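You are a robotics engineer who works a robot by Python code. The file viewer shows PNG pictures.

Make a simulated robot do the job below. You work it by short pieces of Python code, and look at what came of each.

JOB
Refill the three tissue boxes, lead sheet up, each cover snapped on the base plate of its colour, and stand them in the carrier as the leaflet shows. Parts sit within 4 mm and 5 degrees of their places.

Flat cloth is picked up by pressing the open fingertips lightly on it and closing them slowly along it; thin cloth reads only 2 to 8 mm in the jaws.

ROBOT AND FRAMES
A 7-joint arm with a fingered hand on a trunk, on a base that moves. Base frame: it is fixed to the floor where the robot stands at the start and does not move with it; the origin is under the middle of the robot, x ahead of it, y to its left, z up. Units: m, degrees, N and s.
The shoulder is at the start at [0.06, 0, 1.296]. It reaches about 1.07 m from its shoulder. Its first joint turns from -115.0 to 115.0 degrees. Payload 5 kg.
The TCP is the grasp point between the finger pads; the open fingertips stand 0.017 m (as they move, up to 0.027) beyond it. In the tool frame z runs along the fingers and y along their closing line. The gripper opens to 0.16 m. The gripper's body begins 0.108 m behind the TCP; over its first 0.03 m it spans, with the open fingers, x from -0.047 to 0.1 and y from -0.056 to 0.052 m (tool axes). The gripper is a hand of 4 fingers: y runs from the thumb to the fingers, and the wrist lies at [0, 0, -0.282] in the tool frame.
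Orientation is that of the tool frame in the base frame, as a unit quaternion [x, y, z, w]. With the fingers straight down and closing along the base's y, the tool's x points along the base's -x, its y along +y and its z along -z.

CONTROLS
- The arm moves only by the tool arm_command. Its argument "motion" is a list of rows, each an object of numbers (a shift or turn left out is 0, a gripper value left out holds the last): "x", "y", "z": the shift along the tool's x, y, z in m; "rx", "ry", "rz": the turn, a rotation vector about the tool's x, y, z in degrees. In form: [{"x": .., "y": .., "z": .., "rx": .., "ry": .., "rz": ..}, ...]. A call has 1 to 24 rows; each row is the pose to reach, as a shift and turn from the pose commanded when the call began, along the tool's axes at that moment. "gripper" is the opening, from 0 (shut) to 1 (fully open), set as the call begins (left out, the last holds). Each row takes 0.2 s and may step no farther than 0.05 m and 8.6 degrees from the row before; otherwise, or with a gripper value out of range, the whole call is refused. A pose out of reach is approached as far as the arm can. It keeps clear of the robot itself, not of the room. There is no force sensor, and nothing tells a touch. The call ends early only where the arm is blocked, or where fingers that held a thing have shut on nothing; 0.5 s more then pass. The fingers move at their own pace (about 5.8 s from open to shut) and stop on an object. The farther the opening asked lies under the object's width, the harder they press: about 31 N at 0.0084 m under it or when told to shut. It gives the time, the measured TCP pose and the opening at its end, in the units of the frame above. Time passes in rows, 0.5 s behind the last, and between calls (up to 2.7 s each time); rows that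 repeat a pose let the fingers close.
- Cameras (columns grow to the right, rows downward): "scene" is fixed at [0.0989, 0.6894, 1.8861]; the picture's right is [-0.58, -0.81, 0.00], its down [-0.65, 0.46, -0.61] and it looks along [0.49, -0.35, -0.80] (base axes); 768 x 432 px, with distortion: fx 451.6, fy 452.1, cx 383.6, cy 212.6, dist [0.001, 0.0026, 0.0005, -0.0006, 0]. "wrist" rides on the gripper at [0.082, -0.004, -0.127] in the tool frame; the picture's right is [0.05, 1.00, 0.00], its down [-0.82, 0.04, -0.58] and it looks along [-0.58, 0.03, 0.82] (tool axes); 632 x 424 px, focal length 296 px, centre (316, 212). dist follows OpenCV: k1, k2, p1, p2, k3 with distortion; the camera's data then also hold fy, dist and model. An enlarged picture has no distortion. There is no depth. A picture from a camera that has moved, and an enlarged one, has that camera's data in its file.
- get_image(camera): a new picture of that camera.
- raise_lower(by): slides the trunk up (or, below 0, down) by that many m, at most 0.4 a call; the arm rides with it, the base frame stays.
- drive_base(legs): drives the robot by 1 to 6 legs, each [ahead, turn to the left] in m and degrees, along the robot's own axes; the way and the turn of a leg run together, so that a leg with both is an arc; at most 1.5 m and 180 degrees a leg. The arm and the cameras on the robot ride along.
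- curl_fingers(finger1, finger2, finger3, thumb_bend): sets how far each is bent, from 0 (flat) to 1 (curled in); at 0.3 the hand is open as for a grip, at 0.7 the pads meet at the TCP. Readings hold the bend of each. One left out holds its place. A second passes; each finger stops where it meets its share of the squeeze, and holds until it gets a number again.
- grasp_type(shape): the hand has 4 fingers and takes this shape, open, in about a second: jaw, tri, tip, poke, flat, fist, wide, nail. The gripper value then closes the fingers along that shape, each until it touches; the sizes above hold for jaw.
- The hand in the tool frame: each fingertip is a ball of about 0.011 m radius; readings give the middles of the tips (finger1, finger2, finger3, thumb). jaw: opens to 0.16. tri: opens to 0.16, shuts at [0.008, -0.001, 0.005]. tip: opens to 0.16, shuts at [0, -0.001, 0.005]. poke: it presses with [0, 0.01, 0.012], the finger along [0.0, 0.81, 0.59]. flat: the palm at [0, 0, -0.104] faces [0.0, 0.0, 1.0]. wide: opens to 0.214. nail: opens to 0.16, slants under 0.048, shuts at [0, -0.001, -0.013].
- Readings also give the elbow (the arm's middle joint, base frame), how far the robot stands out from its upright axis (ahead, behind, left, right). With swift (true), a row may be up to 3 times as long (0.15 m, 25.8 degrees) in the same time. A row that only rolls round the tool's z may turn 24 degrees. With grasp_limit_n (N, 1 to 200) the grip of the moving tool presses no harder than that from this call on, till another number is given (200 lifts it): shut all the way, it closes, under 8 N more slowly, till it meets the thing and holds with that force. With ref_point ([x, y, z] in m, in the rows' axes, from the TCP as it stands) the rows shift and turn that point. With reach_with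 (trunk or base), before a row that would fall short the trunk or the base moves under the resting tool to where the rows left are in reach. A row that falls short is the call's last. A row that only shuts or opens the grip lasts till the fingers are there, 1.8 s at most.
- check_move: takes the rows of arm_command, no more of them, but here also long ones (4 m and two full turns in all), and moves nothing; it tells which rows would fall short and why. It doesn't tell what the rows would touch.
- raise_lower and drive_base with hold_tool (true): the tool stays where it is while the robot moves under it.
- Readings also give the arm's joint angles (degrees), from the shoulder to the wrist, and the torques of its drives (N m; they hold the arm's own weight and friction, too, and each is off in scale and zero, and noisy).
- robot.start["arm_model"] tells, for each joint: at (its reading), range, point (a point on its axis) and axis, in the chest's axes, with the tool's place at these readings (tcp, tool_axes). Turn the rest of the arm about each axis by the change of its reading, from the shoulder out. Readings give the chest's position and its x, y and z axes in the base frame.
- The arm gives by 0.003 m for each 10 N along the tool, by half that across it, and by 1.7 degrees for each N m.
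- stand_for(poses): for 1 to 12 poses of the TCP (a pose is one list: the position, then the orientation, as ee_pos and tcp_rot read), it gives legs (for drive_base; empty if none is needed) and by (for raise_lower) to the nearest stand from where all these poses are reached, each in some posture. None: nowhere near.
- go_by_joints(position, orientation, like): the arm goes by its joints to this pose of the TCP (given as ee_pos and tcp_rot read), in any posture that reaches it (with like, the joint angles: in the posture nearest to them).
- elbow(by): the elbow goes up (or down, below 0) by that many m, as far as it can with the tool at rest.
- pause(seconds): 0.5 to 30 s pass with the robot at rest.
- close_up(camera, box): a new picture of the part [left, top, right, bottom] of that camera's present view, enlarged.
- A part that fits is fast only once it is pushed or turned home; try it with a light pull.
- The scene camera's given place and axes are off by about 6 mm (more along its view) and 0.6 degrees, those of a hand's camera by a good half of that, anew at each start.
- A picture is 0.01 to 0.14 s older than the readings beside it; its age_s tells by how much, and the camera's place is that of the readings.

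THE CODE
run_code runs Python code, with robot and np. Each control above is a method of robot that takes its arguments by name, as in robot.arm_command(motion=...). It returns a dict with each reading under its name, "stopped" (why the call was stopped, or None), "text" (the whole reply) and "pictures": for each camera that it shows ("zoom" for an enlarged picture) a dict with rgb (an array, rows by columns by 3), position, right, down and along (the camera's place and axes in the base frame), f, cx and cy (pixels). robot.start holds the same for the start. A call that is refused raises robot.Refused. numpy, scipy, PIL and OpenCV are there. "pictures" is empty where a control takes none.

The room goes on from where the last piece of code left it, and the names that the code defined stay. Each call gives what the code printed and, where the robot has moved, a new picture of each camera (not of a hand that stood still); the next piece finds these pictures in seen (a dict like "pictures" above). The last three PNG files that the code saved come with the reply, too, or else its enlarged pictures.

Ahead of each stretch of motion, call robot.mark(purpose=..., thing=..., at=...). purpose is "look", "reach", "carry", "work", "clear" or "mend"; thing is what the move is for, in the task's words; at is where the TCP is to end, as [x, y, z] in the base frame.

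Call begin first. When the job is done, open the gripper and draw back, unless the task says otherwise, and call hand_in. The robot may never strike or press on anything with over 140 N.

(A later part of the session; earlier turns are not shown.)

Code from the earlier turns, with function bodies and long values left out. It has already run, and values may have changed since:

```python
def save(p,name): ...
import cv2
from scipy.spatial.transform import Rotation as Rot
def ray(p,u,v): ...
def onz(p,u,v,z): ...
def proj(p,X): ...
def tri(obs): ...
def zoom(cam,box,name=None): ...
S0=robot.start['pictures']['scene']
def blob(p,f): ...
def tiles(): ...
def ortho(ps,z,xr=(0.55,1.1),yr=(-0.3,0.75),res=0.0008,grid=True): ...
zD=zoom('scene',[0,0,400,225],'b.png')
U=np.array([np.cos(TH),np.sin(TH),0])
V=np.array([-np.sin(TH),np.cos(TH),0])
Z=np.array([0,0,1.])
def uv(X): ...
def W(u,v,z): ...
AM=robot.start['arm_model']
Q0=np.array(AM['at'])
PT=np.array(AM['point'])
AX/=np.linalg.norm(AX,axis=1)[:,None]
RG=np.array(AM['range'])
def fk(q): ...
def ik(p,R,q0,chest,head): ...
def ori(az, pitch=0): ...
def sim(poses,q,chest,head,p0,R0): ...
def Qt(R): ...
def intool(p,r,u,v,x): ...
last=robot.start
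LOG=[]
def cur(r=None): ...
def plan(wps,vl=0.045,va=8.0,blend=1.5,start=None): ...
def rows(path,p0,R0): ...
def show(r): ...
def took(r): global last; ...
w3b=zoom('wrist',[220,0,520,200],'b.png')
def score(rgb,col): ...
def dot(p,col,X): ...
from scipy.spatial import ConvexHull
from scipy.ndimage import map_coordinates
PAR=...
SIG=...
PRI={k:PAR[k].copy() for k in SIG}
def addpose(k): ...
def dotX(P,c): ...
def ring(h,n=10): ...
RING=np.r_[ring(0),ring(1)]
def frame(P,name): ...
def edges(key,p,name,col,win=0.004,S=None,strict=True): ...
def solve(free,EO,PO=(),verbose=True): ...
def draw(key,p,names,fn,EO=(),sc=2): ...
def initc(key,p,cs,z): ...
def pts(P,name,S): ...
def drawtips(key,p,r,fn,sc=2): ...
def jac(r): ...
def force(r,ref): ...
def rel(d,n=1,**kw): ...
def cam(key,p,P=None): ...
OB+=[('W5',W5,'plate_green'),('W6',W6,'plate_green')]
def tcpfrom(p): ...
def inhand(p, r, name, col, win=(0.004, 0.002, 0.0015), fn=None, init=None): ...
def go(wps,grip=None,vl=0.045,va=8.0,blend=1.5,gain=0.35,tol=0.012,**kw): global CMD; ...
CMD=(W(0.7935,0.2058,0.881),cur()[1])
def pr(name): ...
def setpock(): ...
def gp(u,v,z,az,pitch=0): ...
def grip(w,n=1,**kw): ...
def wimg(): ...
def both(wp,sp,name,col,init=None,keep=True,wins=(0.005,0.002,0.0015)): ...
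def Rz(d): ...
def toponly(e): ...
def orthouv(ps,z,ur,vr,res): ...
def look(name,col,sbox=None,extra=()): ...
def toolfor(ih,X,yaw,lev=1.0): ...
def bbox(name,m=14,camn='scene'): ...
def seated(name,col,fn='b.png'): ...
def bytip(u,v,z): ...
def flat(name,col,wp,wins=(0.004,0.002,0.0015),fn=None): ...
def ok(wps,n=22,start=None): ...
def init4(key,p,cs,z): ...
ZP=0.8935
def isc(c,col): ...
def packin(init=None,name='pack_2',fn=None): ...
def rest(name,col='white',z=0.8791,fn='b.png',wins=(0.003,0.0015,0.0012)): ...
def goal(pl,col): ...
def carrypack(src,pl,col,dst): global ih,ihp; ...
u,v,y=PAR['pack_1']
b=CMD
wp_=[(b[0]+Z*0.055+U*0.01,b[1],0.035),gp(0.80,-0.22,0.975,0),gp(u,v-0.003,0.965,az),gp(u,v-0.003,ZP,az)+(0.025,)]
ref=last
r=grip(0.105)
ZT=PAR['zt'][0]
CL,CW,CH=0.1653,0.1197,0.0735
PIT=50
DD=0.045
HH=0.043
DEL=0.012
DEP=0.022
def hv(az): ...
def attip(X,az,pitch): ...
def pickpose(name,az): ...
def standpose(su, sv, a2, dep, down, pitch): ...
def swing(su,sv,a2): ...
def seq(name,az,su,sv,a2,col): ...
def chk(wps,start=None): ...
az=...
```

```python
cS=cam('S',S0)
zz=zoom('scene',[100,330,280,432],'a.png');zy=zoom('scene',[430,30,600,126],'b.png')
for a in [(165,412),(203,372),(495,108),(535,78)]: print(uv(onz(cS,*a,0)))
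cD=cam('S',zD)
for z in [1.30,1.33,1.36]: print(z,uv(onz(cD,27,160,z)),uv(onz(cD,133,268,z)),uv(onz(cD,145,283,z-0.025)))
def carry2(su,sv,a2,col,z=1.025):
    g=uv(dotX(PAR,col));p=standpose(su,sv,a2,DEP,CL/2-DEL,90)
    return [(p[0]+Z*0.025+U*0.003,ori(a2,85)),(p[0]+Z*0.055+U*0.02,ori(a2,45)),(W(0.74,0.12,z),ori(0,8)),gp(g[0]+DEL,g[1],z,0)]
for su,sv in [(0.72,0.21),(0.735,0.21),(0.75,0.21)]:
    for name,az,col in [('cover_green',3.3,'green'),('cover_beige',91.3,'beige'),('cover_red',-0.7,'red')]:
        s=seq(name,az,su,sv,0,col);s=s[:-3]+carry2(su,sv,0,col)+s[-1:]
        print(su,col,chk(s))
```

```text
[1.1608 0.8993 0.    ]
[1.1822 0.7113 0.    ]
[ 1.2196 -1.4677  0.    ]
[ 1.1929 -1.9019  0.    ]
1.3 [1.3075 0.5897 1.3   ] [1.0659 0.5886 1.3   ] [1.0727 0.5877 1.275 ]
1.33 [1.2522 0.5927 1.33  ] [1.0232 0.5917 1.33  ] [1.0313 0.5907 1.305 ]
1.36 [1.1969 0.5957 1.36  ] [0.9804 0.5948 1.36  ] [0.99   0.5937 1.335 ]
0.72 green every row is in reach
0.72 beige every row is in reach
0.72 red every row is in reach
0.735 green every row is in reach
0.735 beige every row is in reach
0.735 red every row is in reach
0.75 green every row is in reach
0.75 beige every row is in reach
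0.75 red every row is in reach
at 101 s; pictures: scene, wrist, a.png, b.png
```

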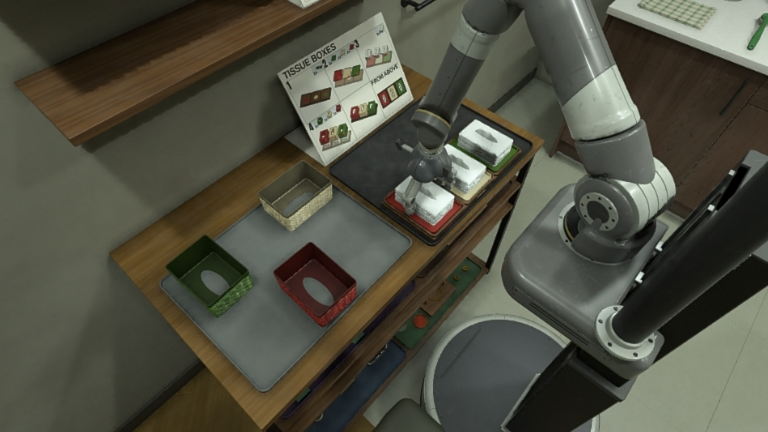

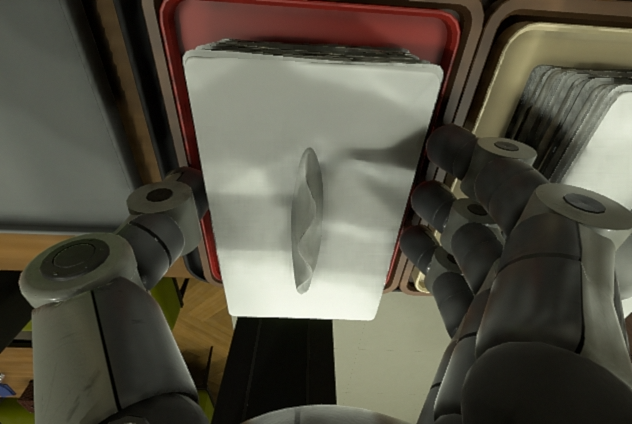

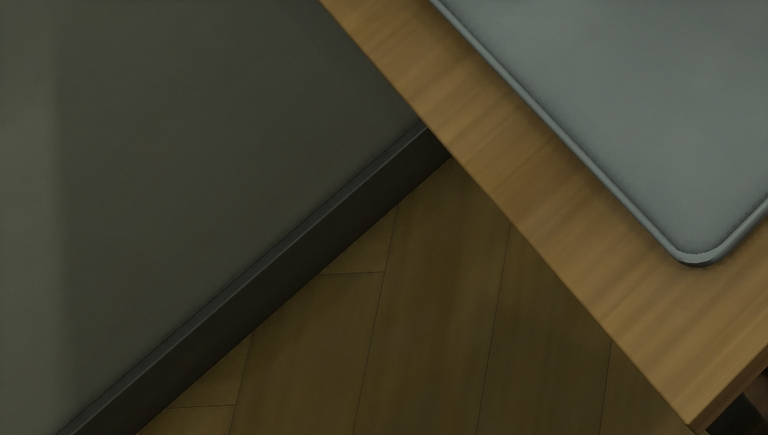

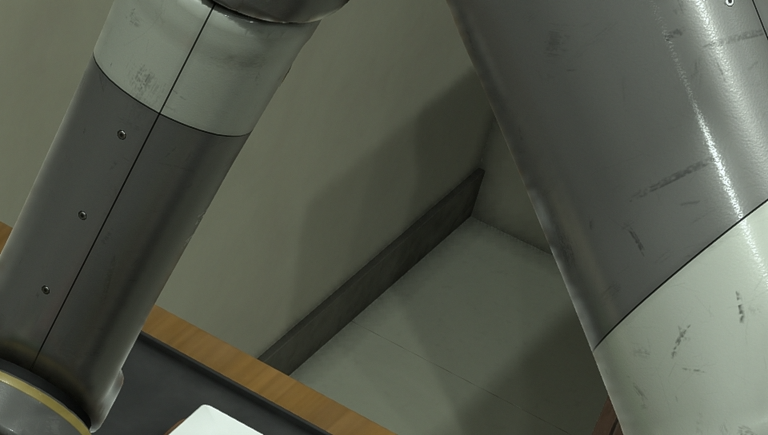

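```python
def handpts(w):
    s=(w-0.122)/2;o=[]
    def seg(a,b,ra,rb,n=4):
        for t in np.linspace(0,1,n): o.append(np.r_[np.array(a)*(1-t)+np.array(b)*t,ra*(1-t)+rb*t])
    for x in (-.03,0,.03):
        T,D,Pp,B=(x,0.0715+s,0.0065),(x,0.073+0.68*s,-0.024),(x,0.0675+0.2*s,-0.062),(x,0.045,-0.115)
        seg(T,D,.0105,.0115);seg(D,Pp,.0115,.013);seg(Pp,B,.013,.013)
    T,D,Pp,B=(0,-0.0745-s,0.004),(0,-0.0745-0.8*s,-0.021),(0,-0.073-0.15*s,-0.06),(0,-0.04,-0.115)
    seg(T,D,.0125,.013);seg(D,Pp,.013,.015);seg(Pp,B,.015,.015)
    seg((0,0,-0.16),(0,0,-0.22),.06,.05,3);o.append([0,0,-0.282,0.075]);o.append([0.088,-0.004,-0.135,0.026]);seg((0.05,0,-0.16),(0.09,0,-0.165),.012,.012,3)
    return np.array(o)
def box(name):
    o,R=frame(PAR,name);L,Wd,H=PAR[name.split('_')[0]][:3];return (name,o+R[:,2]*H/2,R,np.array([L,Wd,H])/2)
RT=np.c_[U,V,Z]
def ubox(n,a,b): a,b=np.array(a),np.array(b);return (n,W(*(a+b)/2),RT,(b-a)/2)
FIX=[ubox('table',(0.56,-0.47,0.8),(1.22,0.67,0.8629)),ubox('shelf',(0.99,-0.3,1.32),(1.22,0.6,1.355)),ubox('pillar',(0.1,0.46,0),(0.39,0.8,1.15)),ubox('packs',(0.61,-0.345,0.86),(0.757,0.042,0.95)),
 ('leaflet',W(1.0+0.15*np.sin(.3)+0.005,-0.13,0.86+0.15*np.cos(.3)),RT@Rot.from_euler('y',0.3).as_matrix(),np.array([0.005,0.21,0.15])),ubox('rimback',(1.02,0.11,0.86),(1.035,0.63,0.870))]
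def sd(P,b):
    q=np.abs((P-b[1])@b[2])-b[3];return np.linalg.norm(np.maximum(q,0),axis=1)+np.minimum(q.max(1),0)
def clear(wps,w,obs,held=None,start=None,**kw):
    s=start or CMD;path=[s]+plan(wps,start=s,**kw);hp=handpts(w);res={}
    if held is not None:
        g=np.array([(a,b,c) for a in np.linspace(-CL/2,CL/2,9) for b in np.linspace(-CW/2,CW/2,7) for c in (0,CH/2,CH) if abs(a)>CL/2-1e-6 or abs(b)>CW/2-1e-6]);g=g@held[1].T+held[0]
    for i in range(len(path)-1):
        for t in (0.33,0.67,1):
            p=path[i][0]*(1-t)+path[i+1][0]*t;R=Rot.from_rotvec(Rot.from_matrix(path[i+1][1]@path[i][1].T).as_rotvec()*t).as_matrix()@path[i][1]
            for b in obs:
                d=(sd(hp[:,:3]@R.T+p,b)-hp[:,3]).min();res[b[0]]=min(res.get(b[0],(9,0)),(round(float(d),3),i))
                if held is not None:
                    d=sd(g@R.T+p,b).min();res['h>'+b[0]]=min(res.get('h>'+b[0],(9,0)),(round(float(d),3),i))
    print(len(path)-1,'rows',{k:v for k,v in res.items() if v[0]<0.06});return res
azg=np.degrees(PAR['cover_green'][2]);pk=pickpose('cover_green',azg)
wp_=[(CMD[0]+Z*0.06,CMD[1],0.035),(W(0.74,0.15,1.01),ori(0,12)),(pk[0]+Z*0.095,pk[1]),pk+(0.025,)]
res=clear(wp_,0.138,FIX+[box(n) for n in ['cover_green','cover_beige','cover_red']]);ok(wp_)
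```

```text
20 rows {'table': (0.009, 19), 'packs': (-0.054, 0), 'cover_green': (0.001, 19), 'cover_red': (0.014, 18)}
every row is in reach
at 101 s; pictures: scene, wrist
```

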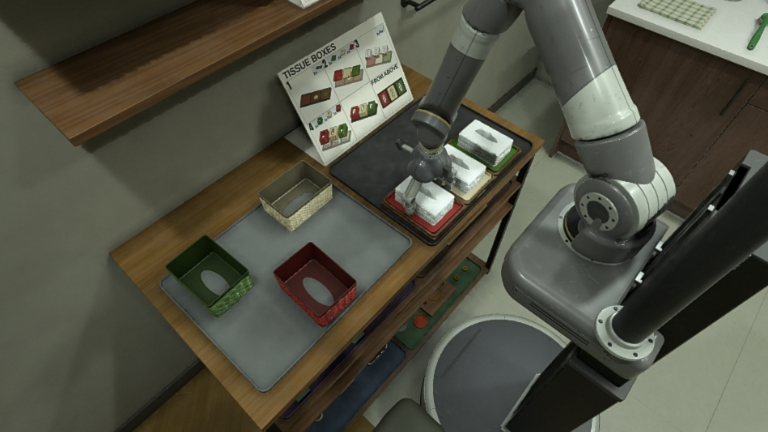

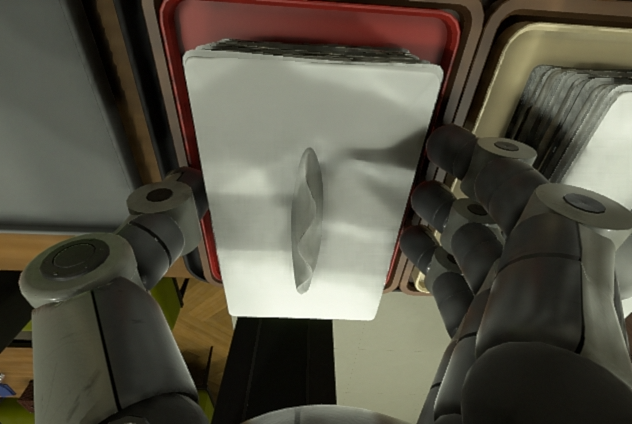

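```python
DD=0.036;HH=0.0455
pk=pickpose('cover_green',azg)
wp_=[(CMD[0]+Z*0.065,CMD[1],0.035),(W(0.74,0.15,1.015),ori(0,12)),(pk[0]+Z*0.095,pk[1]),pk+(0.025,)]
clear(wp_,0.14,FIX+[box(n) for n in ['cover_green','cover_beige','cover_red']])
if ok(wp_):
    robot.mark(purpose='reach',thing='green cover',at=list(pk[0]))
    r=go(wp_,grip=0.14);print(r['fingertips'],uv(r['elbow']))
    wp=wimg();draw('Wx',wp,['cover_green'],'a.png')
    sp=rest('pack_R',z=0.8795)
```

```text
20 rows {'table': (0.012, 19), 'packs': (-0.054, 0), 'cover_green': (0.003, 19), 'cover_red': (0.008, 18)}
every row is in reach
t 105.4 stop None tcp uv [0.8631 0.5267 0.9134] x [0.64  0.038 0.767] z [ 0.766  0.048 -0.642] w 0.1399 q [-83.6, 82.9, -51.0, 80.2, 12.4, 8.4, 152.1] chest z 1.295
  lag mm [-2.6 -0.9  1.2] deg [ 0.12 -0.08  0.06] tq [1.34, -28.84, -9.83, -2.77, -0.44, -0.53, -0.11]
[[0.03, 0.0802, 0.0075], [-0.0004, 0.0798, 0.0061], [-0.0301, 0.0806, 0.007], [0.0002, -0.0826, 0.0036]] [0.3398 0.4126 1.3182]
pack_R [ 0.6849 -0.0046  0.0116  0.8795]
at 105 s; pictures: scene, wrist, a.png, b.png
```

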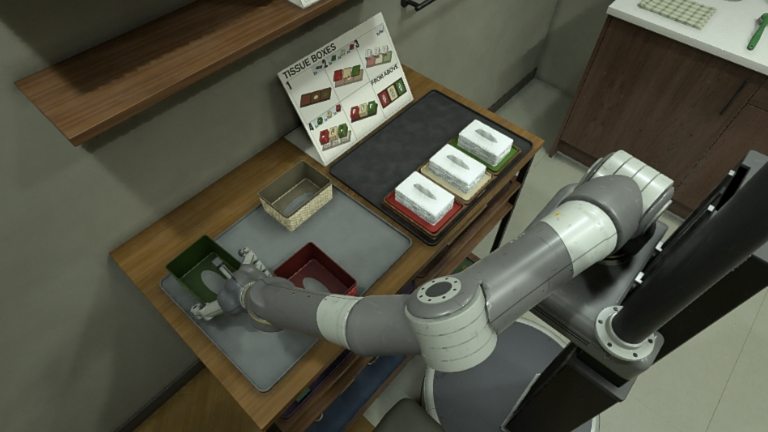

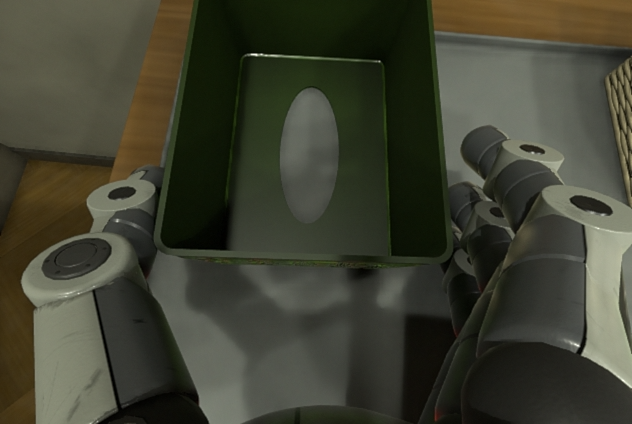

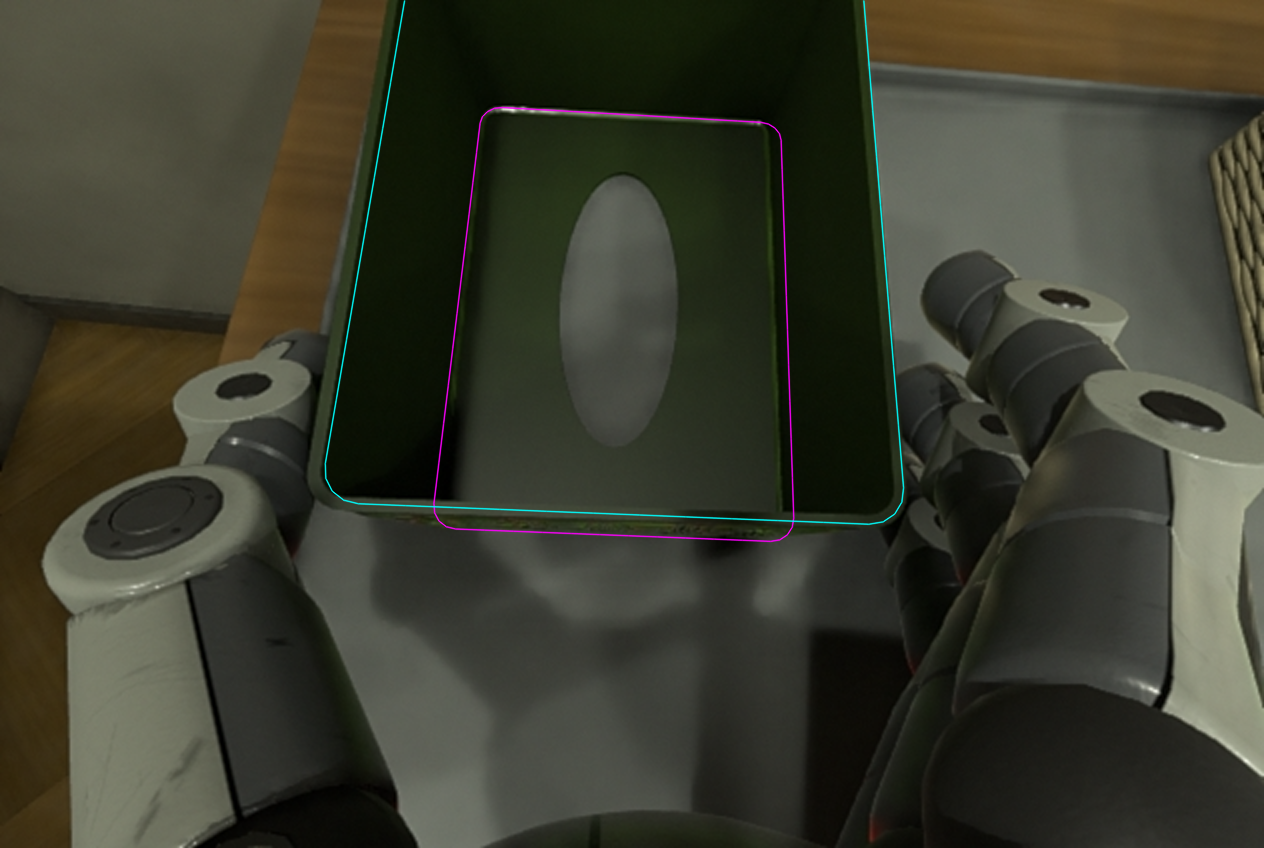

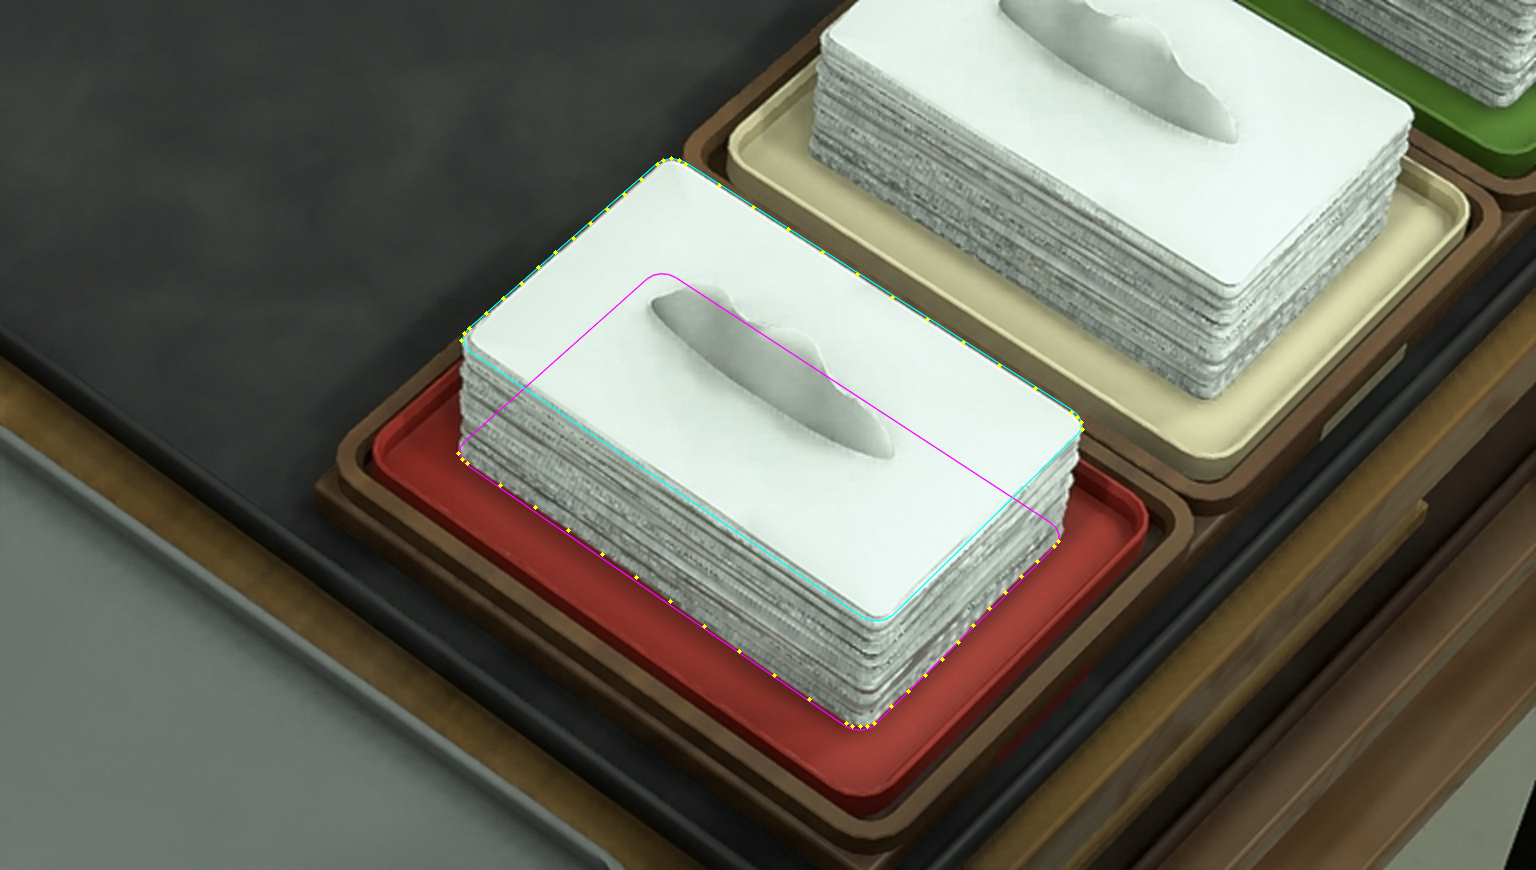

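```python
def fkJ(q):
    R=np.eye(3);t=np.zeros(3);P=[];A=[]
    for i in range(7):
        P.append(R@PT[i]+t);A.append(R@AX[i])
        Ri=cv2.Rodrigues(AX[i]*np.radians(q[i]-Q0[i]))[0];t=t+R@(PT[i]-Ri@PT[i]);R=R@Ri
    p=R@np.array(AM['tcp'])+t;P=np.array(P);A=np.array(A)
    return p,R@np.array(AM['tool_axes']).T,np.r_[np.cross(A,p-P).T,A.T],P
def track(path,s,r,wts=np.ones(7),kn=0.0,sub=6):
    q=np.array(r['joint angles'],float);ch=np.array(r['chest position']);Rc=np.array(r['chest axes']).T;out=[];prev=s
    for p1,R1 in path:
        rv=Rot.from_matrix(R1@prev[1].T).as_rotvec()
        for k in range(1,sub+1):
            pl=Rc.T@(prev[0]+(p1-prev[0])*k/sub-ch);Rl=Rc.T@cv2.Rodrigues(rv*k/sub)[0]@prev[1]
            for it in range(2):
                p,R,J,P=fkJ(q);e=np.r_[pl-p,Rot.from_matrix(Rl@R.T).as_rotvec()];Wi=np.diag(1/wts);Jp=Wi@J.T@np.linalg.inv(J@Wi@J.T+1e-5*np.eye(6))
                q=q+np.degrees(Jp@e)+(np.eye(7)-Jp@J)@(Q0-q)*kn/sub/2;q=np.clip(q,RG[:,0],RG[:,1])
        p,R,J,P=fkJ(q);out.append((q.copy(),uv(Rc@P[3]+ch),np.linalg.norm(pl-p)));prev=(p1,R1)
    return out
rprev=LOG[-2];s=cur(rprev)
for kn in (0,0.005,0.02):
    o=track(plan(wp_,start=s),s,rprev,kn=kn);print(kn,o[-1][0].round(),o[-1][1])
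print(last['joint angles'])
```

```text
0 [-82.  81. -48.  80. -11.   9. 172.] [0.3519 0.4076 1.3291]
0.005 [-82.  82. -48.  80.  -5.   9. 167.] [0.3493 0.4084 1.3262]
0.02 [-84.  84. -53.  80.  23.   9. 143.] [0.3369 0.4117 1.3108]
[-83.6, 82.9, -51.0, 80.2, 12.4, 8.4, 152.1]
at 105 s; pictures: none, as the robot has not moved
```

```python
r=grip(0.105,grasp_limit_n=14)
wp=wimg()
def coverin(wp,name,col,init=None,fn=None,wins=(0.003,0.0015,0.001)):
    P_,R_=tcpfrom(wp);o,R=frame(PAR,name) if init is None else (P_+R_@init[0],R_@init[1])
    PAR['cover_tmp']=np.r_[o,Rot.from_matrix(R).as_rotvec()];SIG['cover_tmp']=np.r_[[.004]*3,[.03]*3];PRI['cover_tmp']=PAR['cover_tmp'].copy()
    for w in wins:
        E=[edges('Wx',wp,'cover_tmp',col,w)];solve(['cover_tmp'],E,verbose=False)
    if fn: draw('Wx',wp,['cover_tmp'],fn,E)
    o,R=frame(PAR,'cover_tmp');a,b=R_.T@(o-P_),R_.T@R;pr('cover_tmp');return a,b
ihc=coverin(wp,'cover_green','green',fn='a.png')
SU,SV=0.72,0.21
def armclear(wps,r=None,s=None,**kw):
    s=s or CMD;path=plan(wps,start=s,**kw);o=track(path,s,r or last,kn=0.012);dm={}
    for (q,e,err),(p,R) in zip(o,path):
        E_=W(*e);Wr=p-R[:,2]*0.282;L=np.array([E_*(1-t)+Wr*t for t in np.linspace(0,1,6)]);rad=np.array([.1,.075,.06,.06,.06,.07])
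        for b in FIX: dm[b[0]]=min(dm.get(b[0],9),round(float((sd(L,b)-rad).min()),3))
    Q=np.array([a[0] for a in o]);print('arm',dm,'max err %.4f'%max(a[2] for a in o),'end q',Q[-1].round(),'elbow',o[-1][1].round(2),'min|j6|',np.abs(Q[:,5]).min().round(),'max step',np.abs(np.diff(Q,axis=0)).max().round())
    r2=dict(r or last);r2['joint angles']=Q[-1];return r2,path[-1]
def flipway(az,su,sv):
    b=CMD;sdn=standpose(su,sv,0,HH,DD,PIT-90)
    return [(b[0]+Z*0.10,ori(az,PIT-5),0.035),attip(W(0.80,0.38,1.075),0,20),attip(W(su+0.045,sv+0.01,1.055),0,-8),(sdn[0]+Z*0.025,sdn[1]),(sdn[0]+Z*0.008,sdn[1],0.02)]
w1=flipway(azg,SU,SV);OBS=FIX+[box(n) for n in ['cover_beige','cover_red']]
clear(w1,0.116,OBS,held=ihc)
r2,s2=armclear(w1)
w2=swing(SU,SV,0);stb=ubox('stand',(SU,SV-CW/2,ZT),(SU+CH,SV+CW/2,ZT+CL))
clear(w2,0.142,OBS+[stb],start=s2);r3,s3=armclear(w2,r2,s2)
w3=carry2(SU,SV,0,'green');r4_,s4=armclear(w3,r3,s3)
print(chk(w1+w2+w3))
```

```text
t 106.9 stop None tcp uv [0.8643 0.5266 0.9135] x [0.641 0.04  0.767] z [ 0.765  0.047 -0.642] w 0.1156 q [-83.6, 82.9, -51.0, 80.2, 12.3, 8.4, 152.0] chest z 1.295
  tips [[0.0292, 0.0664, 0.0069], [0.0005, 0.0662, 0.0065], [-0.0297, 0.0667, 0.0074], [-0.0003, -0.0718, 0.0047]]
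cover_tmp [0.9176 0.5324 0.863 ] x [0.996 0.092 0.006] z [-0.007  0.008  1.   ]
17 rows {'table': (0.016, 0), 'h>table': (0.003, 0), 'shelf': (0.011, 14), 'h>rimback': (0.016, 0), 'h>cover_beige': (0.028, 7), 'cover_red': (0.009, 0), 'h>cover_red': (0.012, 10)}
arm {'table': 0.175, 'shelf': 0.016, 'pillar': 0.06, 'packs': 0.302, 'leaflet': 0.132, 'rimback': 0.288} max err 0.0000 end q [-22.  66. -15.  62. -17. 115.  56.] elbow [0.61 0.16 1.42] min|j6| 9.0 max step 13.0
18 rows {'table': (0.035, 17), 'shelf': (0.028, 1), 'cover_red': (0.02, 17), 'stand': (0.005, 0)}
arm {'table': 0.072, 'shelf': 0.034, 'pillar': 0.065, 'packs': 0.158, 'leaflet': 0.143, 'rimback': 0.299} max err 0.0000 end q [ -69.   83.  -17.  126.   95. -105.  156.] elbow [0.41 0.39 1.31] min|j6| 0.0 max step 17.0
arm {'table': 0.087, 'shelf': 0.22, 'pillar': 0.084, 'packs': 0.159, 'leaflet': 0.349, 'rimback': 0.47} max err 0.0000 end q [ 18.  38. -24. 105.  10.  48.  23.] elbow [ 0.52 -0.07  1.58] min|j6| 7.0 max step 16.0
every row is in reach
at 107 s; pictures: scene, wrist, a.png
```

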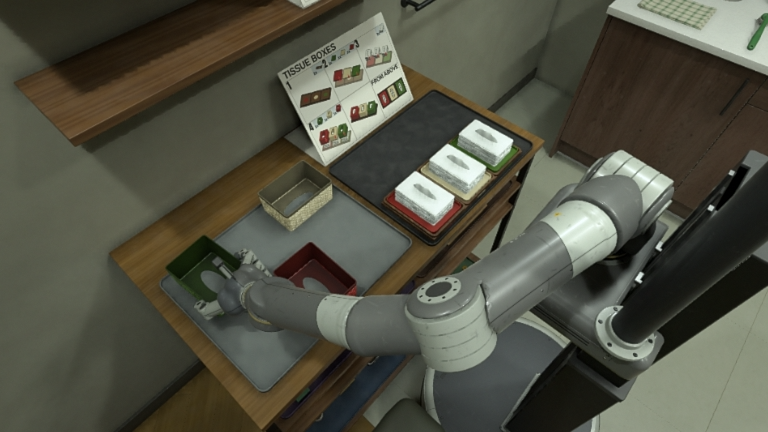

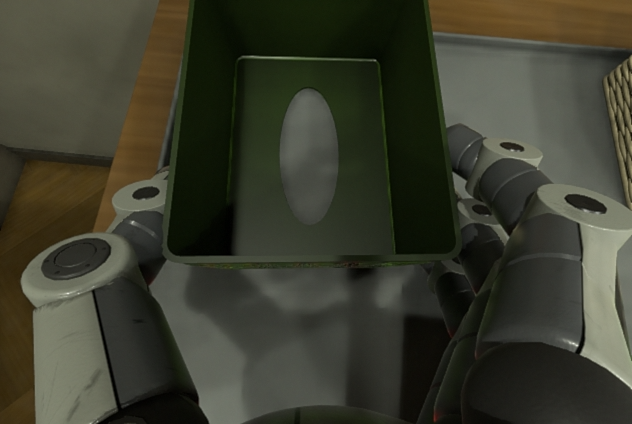

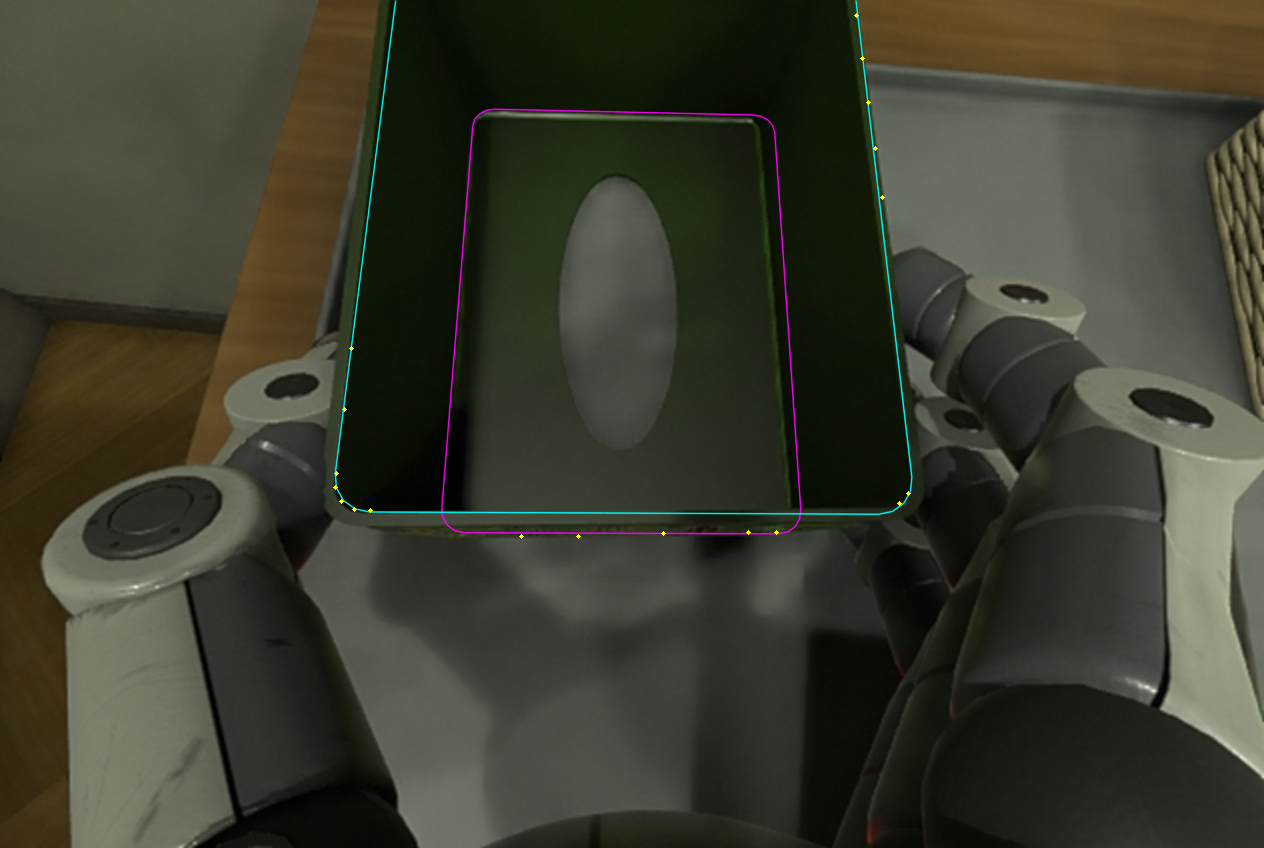

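```python
SU,SV=0.70,0.208
def flipway(az,su,sv):
    b=CMD;sdn=standpose(su,sv,0,HH,DD,PIT-90)
    return [(b[0]+Z*0.10,ori(az,PIT-3),0.03),attip(W(0.79,0.37,1.078),0,22),attip(W(su+0.043,sv+0.004,1.055),0,-5),(sdn[0]+Z*0.012,sdn[1],0.02)]
w1=flipway(azg,SU,SV)
clear(w1,0.116,OBS,held=ihc);r2,s2=armclear(w1)
w2=swing(SU,SV,0);r3,s3=armclear(w2,r2,s2);w3=carry2(SU,SV,0,'green')
t=chk(w1+w2+w3);print(t)
if t.startswith('every'):
    robot.mark(purpose='carry',thing='green cover',at=list(w1[-1][0]-Z*0.012))
    r=go(w1);print(r['fingertips'])
    wp=wimg();ihc2=coverin(wp,None,'green',init=ihc,fn='a.png')
    sp=zoom('scene',bbox('cover_tmp'));draw('S',sp,['cover_tmp'],'b.png')
```

```text
18 rows {'table': (0.015, 0), 'h>table': (0.002, 0), 'shelf': (0.033, 16), 'h>rimback': (0.016, 0), 'h>cover_beige': (0.035, 8), 'cover_red': (0.009, 0), 'h>cover_red': (0.013, 11)}
arm {'table': 0.171, 'shelf': 0.039, 'pillar': 0.056, 'packs': 0.294, 'leaflet': 0.146, 'rimback': 0.296} max err 0.0000 end q [-24.  62. -16.  69. -15. 111.  58.] elbow [0.6  0.17 1.44] min|j6| 9.0 max step 12.0
arm {'table': 0.088, 'shelf': 0.042, 'pillar': 0.053, 'packs': 0.171, 'leaflet': 0.158, 'rimback': 0.307} max err 0.0000 end q [ -73.   84.  -17.  128.   98. -104.  157.] elbow [0.39 0.4  1.3 ] min|j6| 2.0 max step 17.0
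every row is in reach
t 111.0 stop None tcp uv [0.7511 0.2053 1.0102] x [ 0.765  0.001 -0.644] z [-0.644  0.001 -0.765] w 0.1141 q [-22.7, 62.3, -14.4, 68.3, -16.0, 111.3, 58.3] chest z 1.295
  lag mm [ 1.7 -0.7  1.4] deg [0.09 0.1  0.01] tq [0.02, -32.15, -1.78, -7.38, 0.16, 0.89, 0.15]
[[0.0299, 0.0671, 0.0058], [0.0005, 0.0671, 0.0071], [-0.0297, 0.0667, 0.0074], [0.0007, -0.0715, 0.0052]]
cover_tmp [0.7015 0.21   0.9564] x [ 0.002  0.023 -1.   ] z [1.    0.009 0.002]
at 111 s; pictures: scene, wrist, a.png, b.png
```

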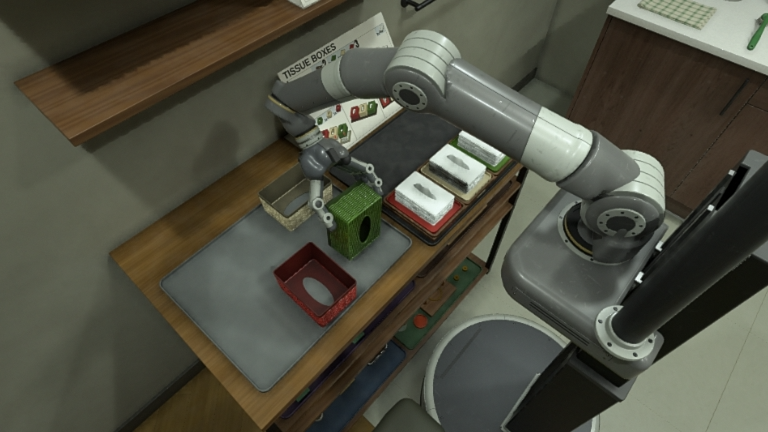

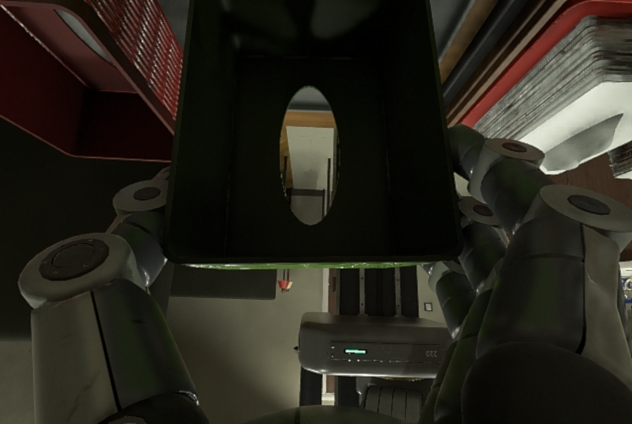

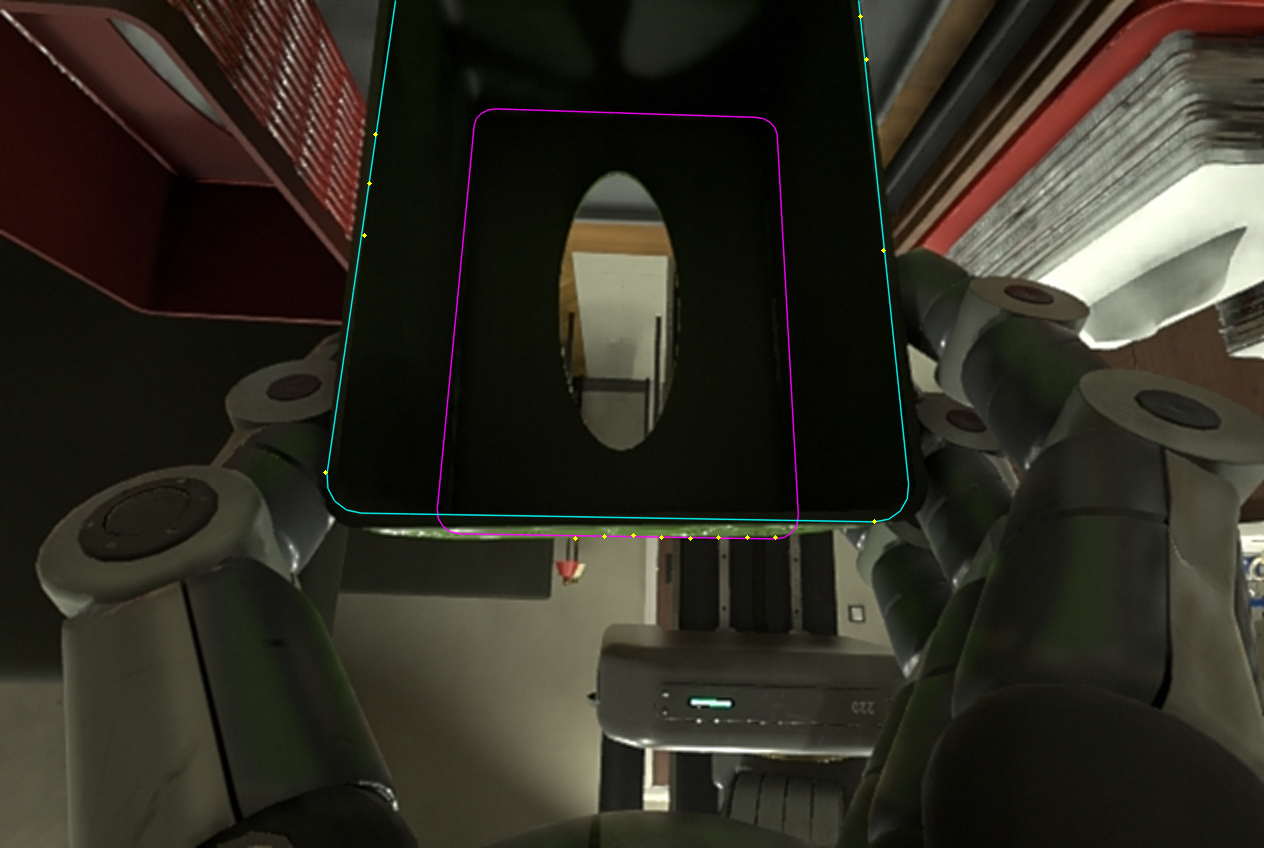

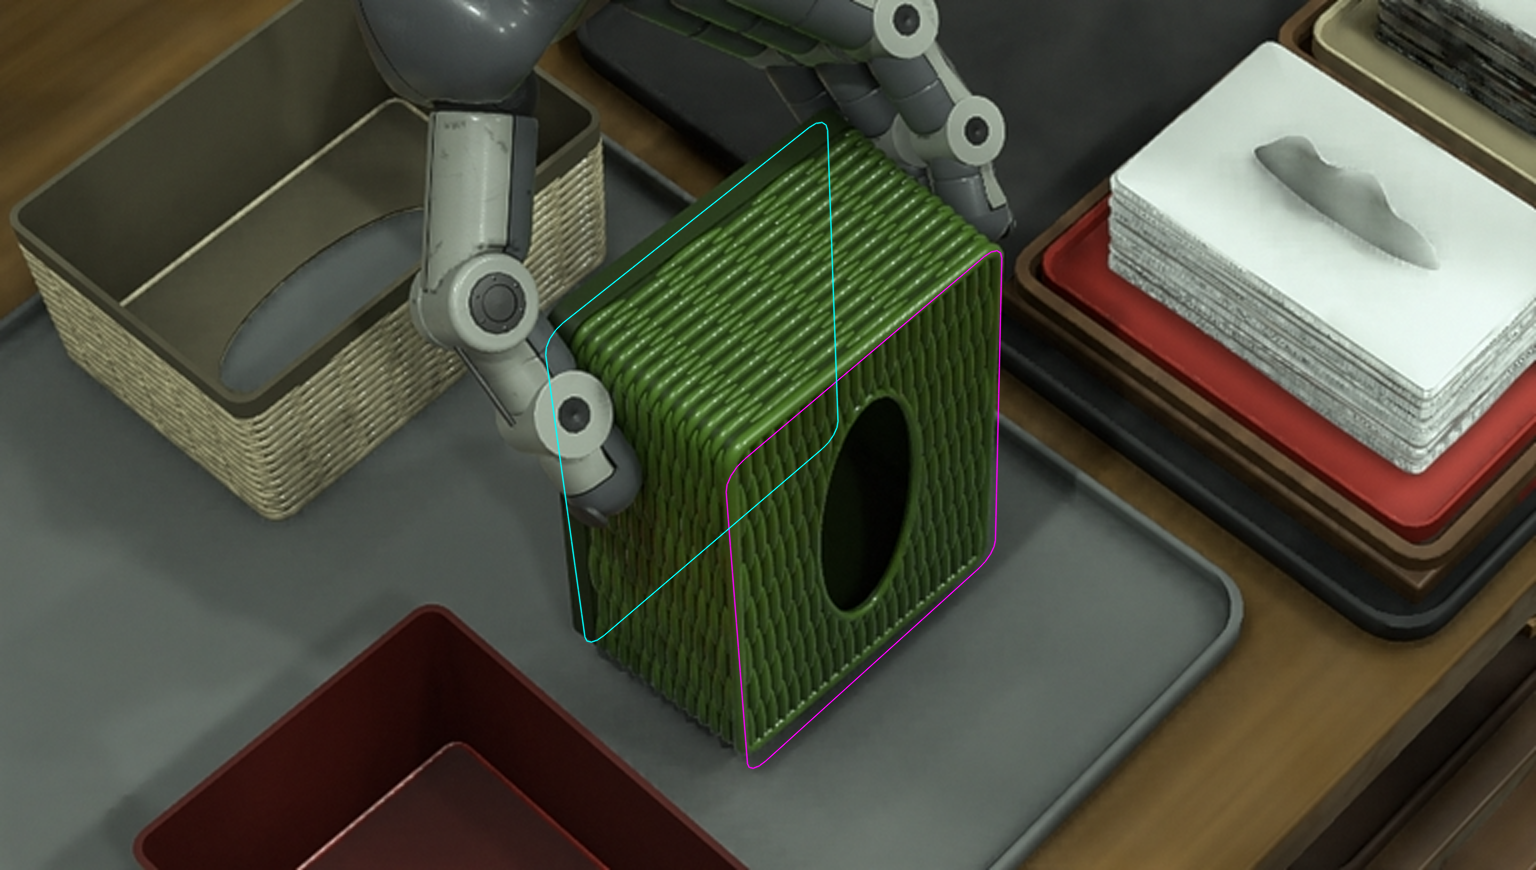

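```python
def sil(key,p,name,col,win=0.004):
    # silhouette by the colour class: outermost crossing of a colour score
    c=cam(key,p);im=cv2.GaussianBlur(np.asarray(p['rgb']).astype(np.float32),(0,0),0.7);h,w=im.shape[:2]
    r,g,b=im[...,0],im[...,1],im[...,2];s=r+g+b+8
    sc={'green':np.minimum((g-r)/s*14,(g-b)/s*8),'red':np.minimum((r-g)/s*9,(0.13-(g-b)/s)*14),'beige':np.minimum((g-b)/s*17,(0.08-abs(r-g)/s)*20)}[col];sc=np.clip(sc,0,1.4)
    X=pts(PAR,name,RING);x=proj(c,X);eq=ConvexHull(x).equations;d=x@eq[:,:2].T+eq[:,2];k=d.max(1)>-0.02
    N=np.array([eq[dd>-0.02,:2].mean(0) for dd in d[k]]);N/=np.linalg.norm(N,axis=1)[:,None]
    n=max(3,win*p['f']/np.linalg.norm(X.mean(0)-c['position']));ts=np.arange(-n,n+.01,0.25);out=[]
    for s_,a,nn in zip(RING[k],x[k],N):
        q=a+ts[:,None]*nn
        if q.min()<1 or q[:,0].max()>w-2 or q[:,1].max()>h-2: continue
        f=map_coordinates(sc,[q[:,1],q[:,0]],order=1);lo=f[-3:].mean();hi=f.max()
        if lo>0.7 or hi-lo<0.45: continue
        i=np.where(f>(lo+hi)/2)[0][-1]
        if i>=len(f)-1: continue
        t=ts[i]+0.25*(f[i]-(lo+hi)/2)/(f[i]-f[i+1]);out.append(np.r_[s_,a+t*nn,nn])
    return (key,p,name,np.array(out).reshape(-1,9))
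PAR['cover_s1']=PAR['cover_tmp'].copy();SIG['cover_s1']=np.r_[[.002]*3,[.02]*3];PRI['cover_s1']=PAR['cover_s1'].copy();sp1=sp
OC=[o for o in OB if o[2].startswith('cover')]+[('S',sp1,'cover_s1')]
for w in (0.005,0.003,0.002):
    EC=[sil(k,p,n,{'s1':'green'}.get(n.split('_')[1],n.split('_')[1]),w) for k,p,n in OC]
    solve(['cover','cover_s1','cover_green','cover_red','cover_beige'],EC,verbose=w<0.0025)
pr('cover_s1');draw('S',sp1,['cover_s1','cover_beige','cover_red'],'a.png',EC);draw('W3',w3b,['cover_red','cover_green'],'b.png',EC)
```

```text
rms 0.3796467830215789 494
cover [0.1673 0.1219 0.074  0.0086 0.0029] sd [0.0003 0.0003 0.0004 0.0004 0.0002]
cover_s1 [ 0.6428  0.3539  0.958  -0.1237  1.5719  0.2058] sd [0.0009 0.0007 0.0014 0.0055 0.0045 0.0092]
cover_green [0.9153 0.5337 0.0594] sd [0.0003 0.0001 0.0028]
cover_red [ 0.7088  0.3784 -0.0079] sd [0.0001 0.0001 0.0019]
cover_beige [0.9524 0.2259 1.5926] sd [0.0002 0.0002 0.0027]
cover_s1 [0.7035 0.2088 0.958 ] x [-0.002  0.053 -0.999] z [ 1.    -0.005 -0.002]
at 111 s; pictures: a.png, b.png
```

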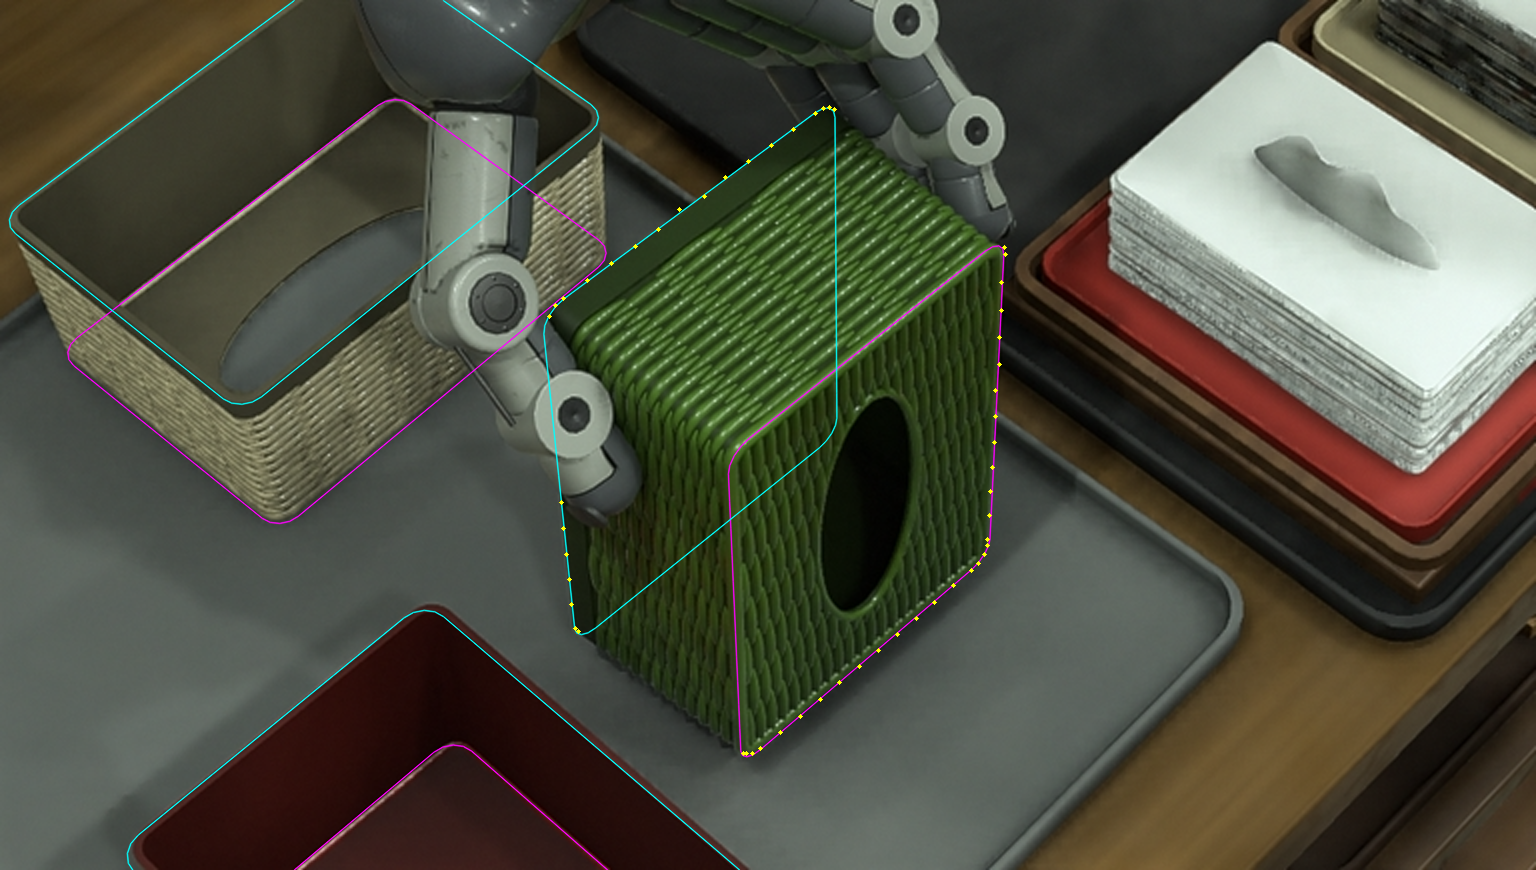

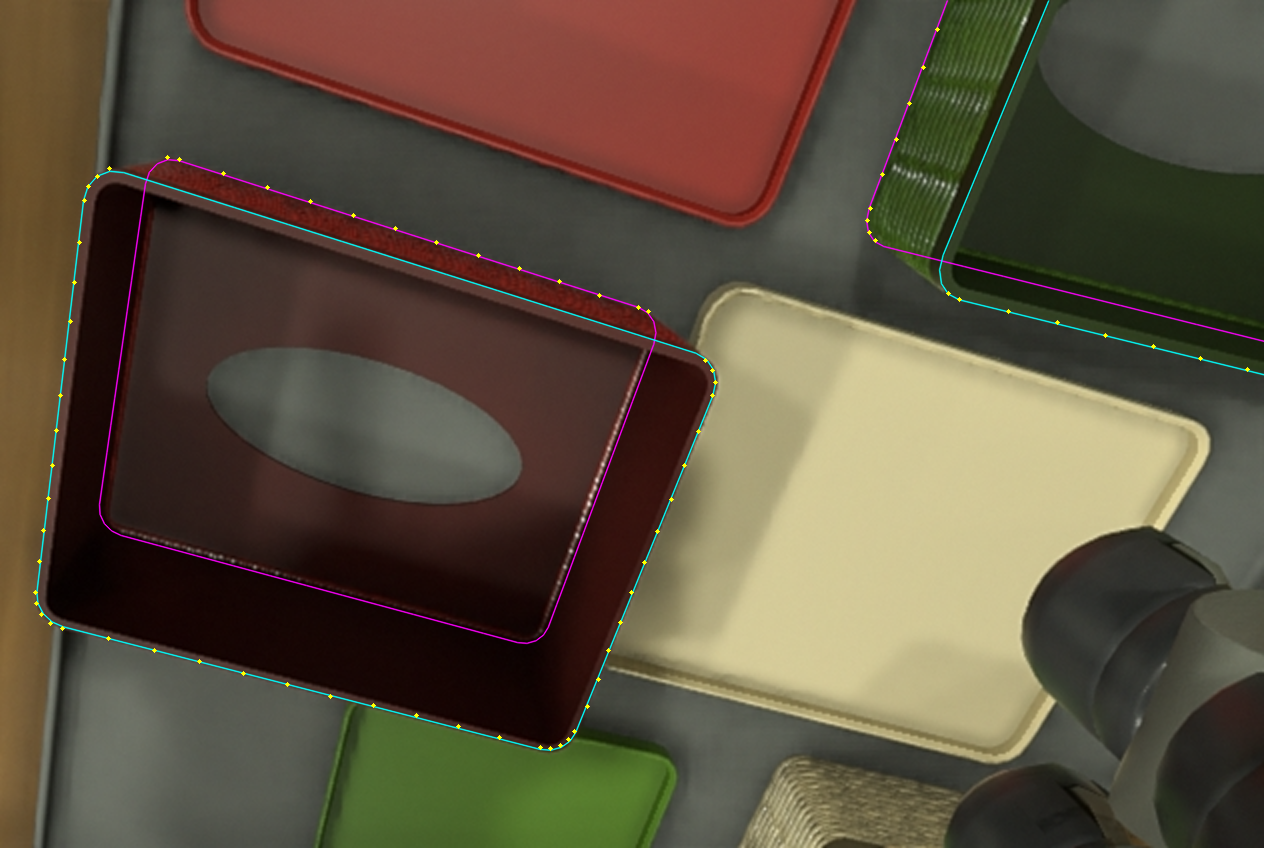

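```python
CL,CW,CH=0.167,0.1215,0.075
def about(pose,c,rv,d=np.zeros(3)):
    dR=Rot.from_rotvec(rv).as_matrix();return c+dR@(pose[0]-c)+d,dR@pose[1]
ref=last;ctr=frame(PAR,'cover_s1')[0]+U*0.037
r=go([about(CMD,ctr,-U*0.042,-Z*0.004)+(0.005,),about(CMD,ctr,-U*0.042,-Z*0.012)+(0.004,)],blend=0.8,gain=0);print(force(r,ref))
sp=zoom('scene',bbox('cover_s1'));PAR['cover_s2']=PAR['cover_s1'].copy();o,R=about(frame(PAR,'cover_s1'),ctr,-U*0.042,-Z*0.0115);PAR['cover_s2']=np.r_[o,Rot.from_matrix(R).as_rotvec()]
draw('S',sp,['cover_s2'],'b.png')
```

```text
t 112.1 stop None tcp uv [0.7498 0.2092 0.9989] x [ 0.769 -0.029 -0.639] z [-0.639 -0.027 -0.768] w 0.1141 q [-23.9, 63.8, -15.0, 67.3, -16.0, 110.7, 60.4] chest z 1.2951
  lag mm [-0.2  1.3  1.5] deg [ 0.12 -0.31 -0.25] tq [-0.35, -31.07, -2.38, -7.31, -0.08, 0.44, -0.02]
[-0.7  0.1  2.4]
at 112 s; pictures: scene, wrist, b.png
```

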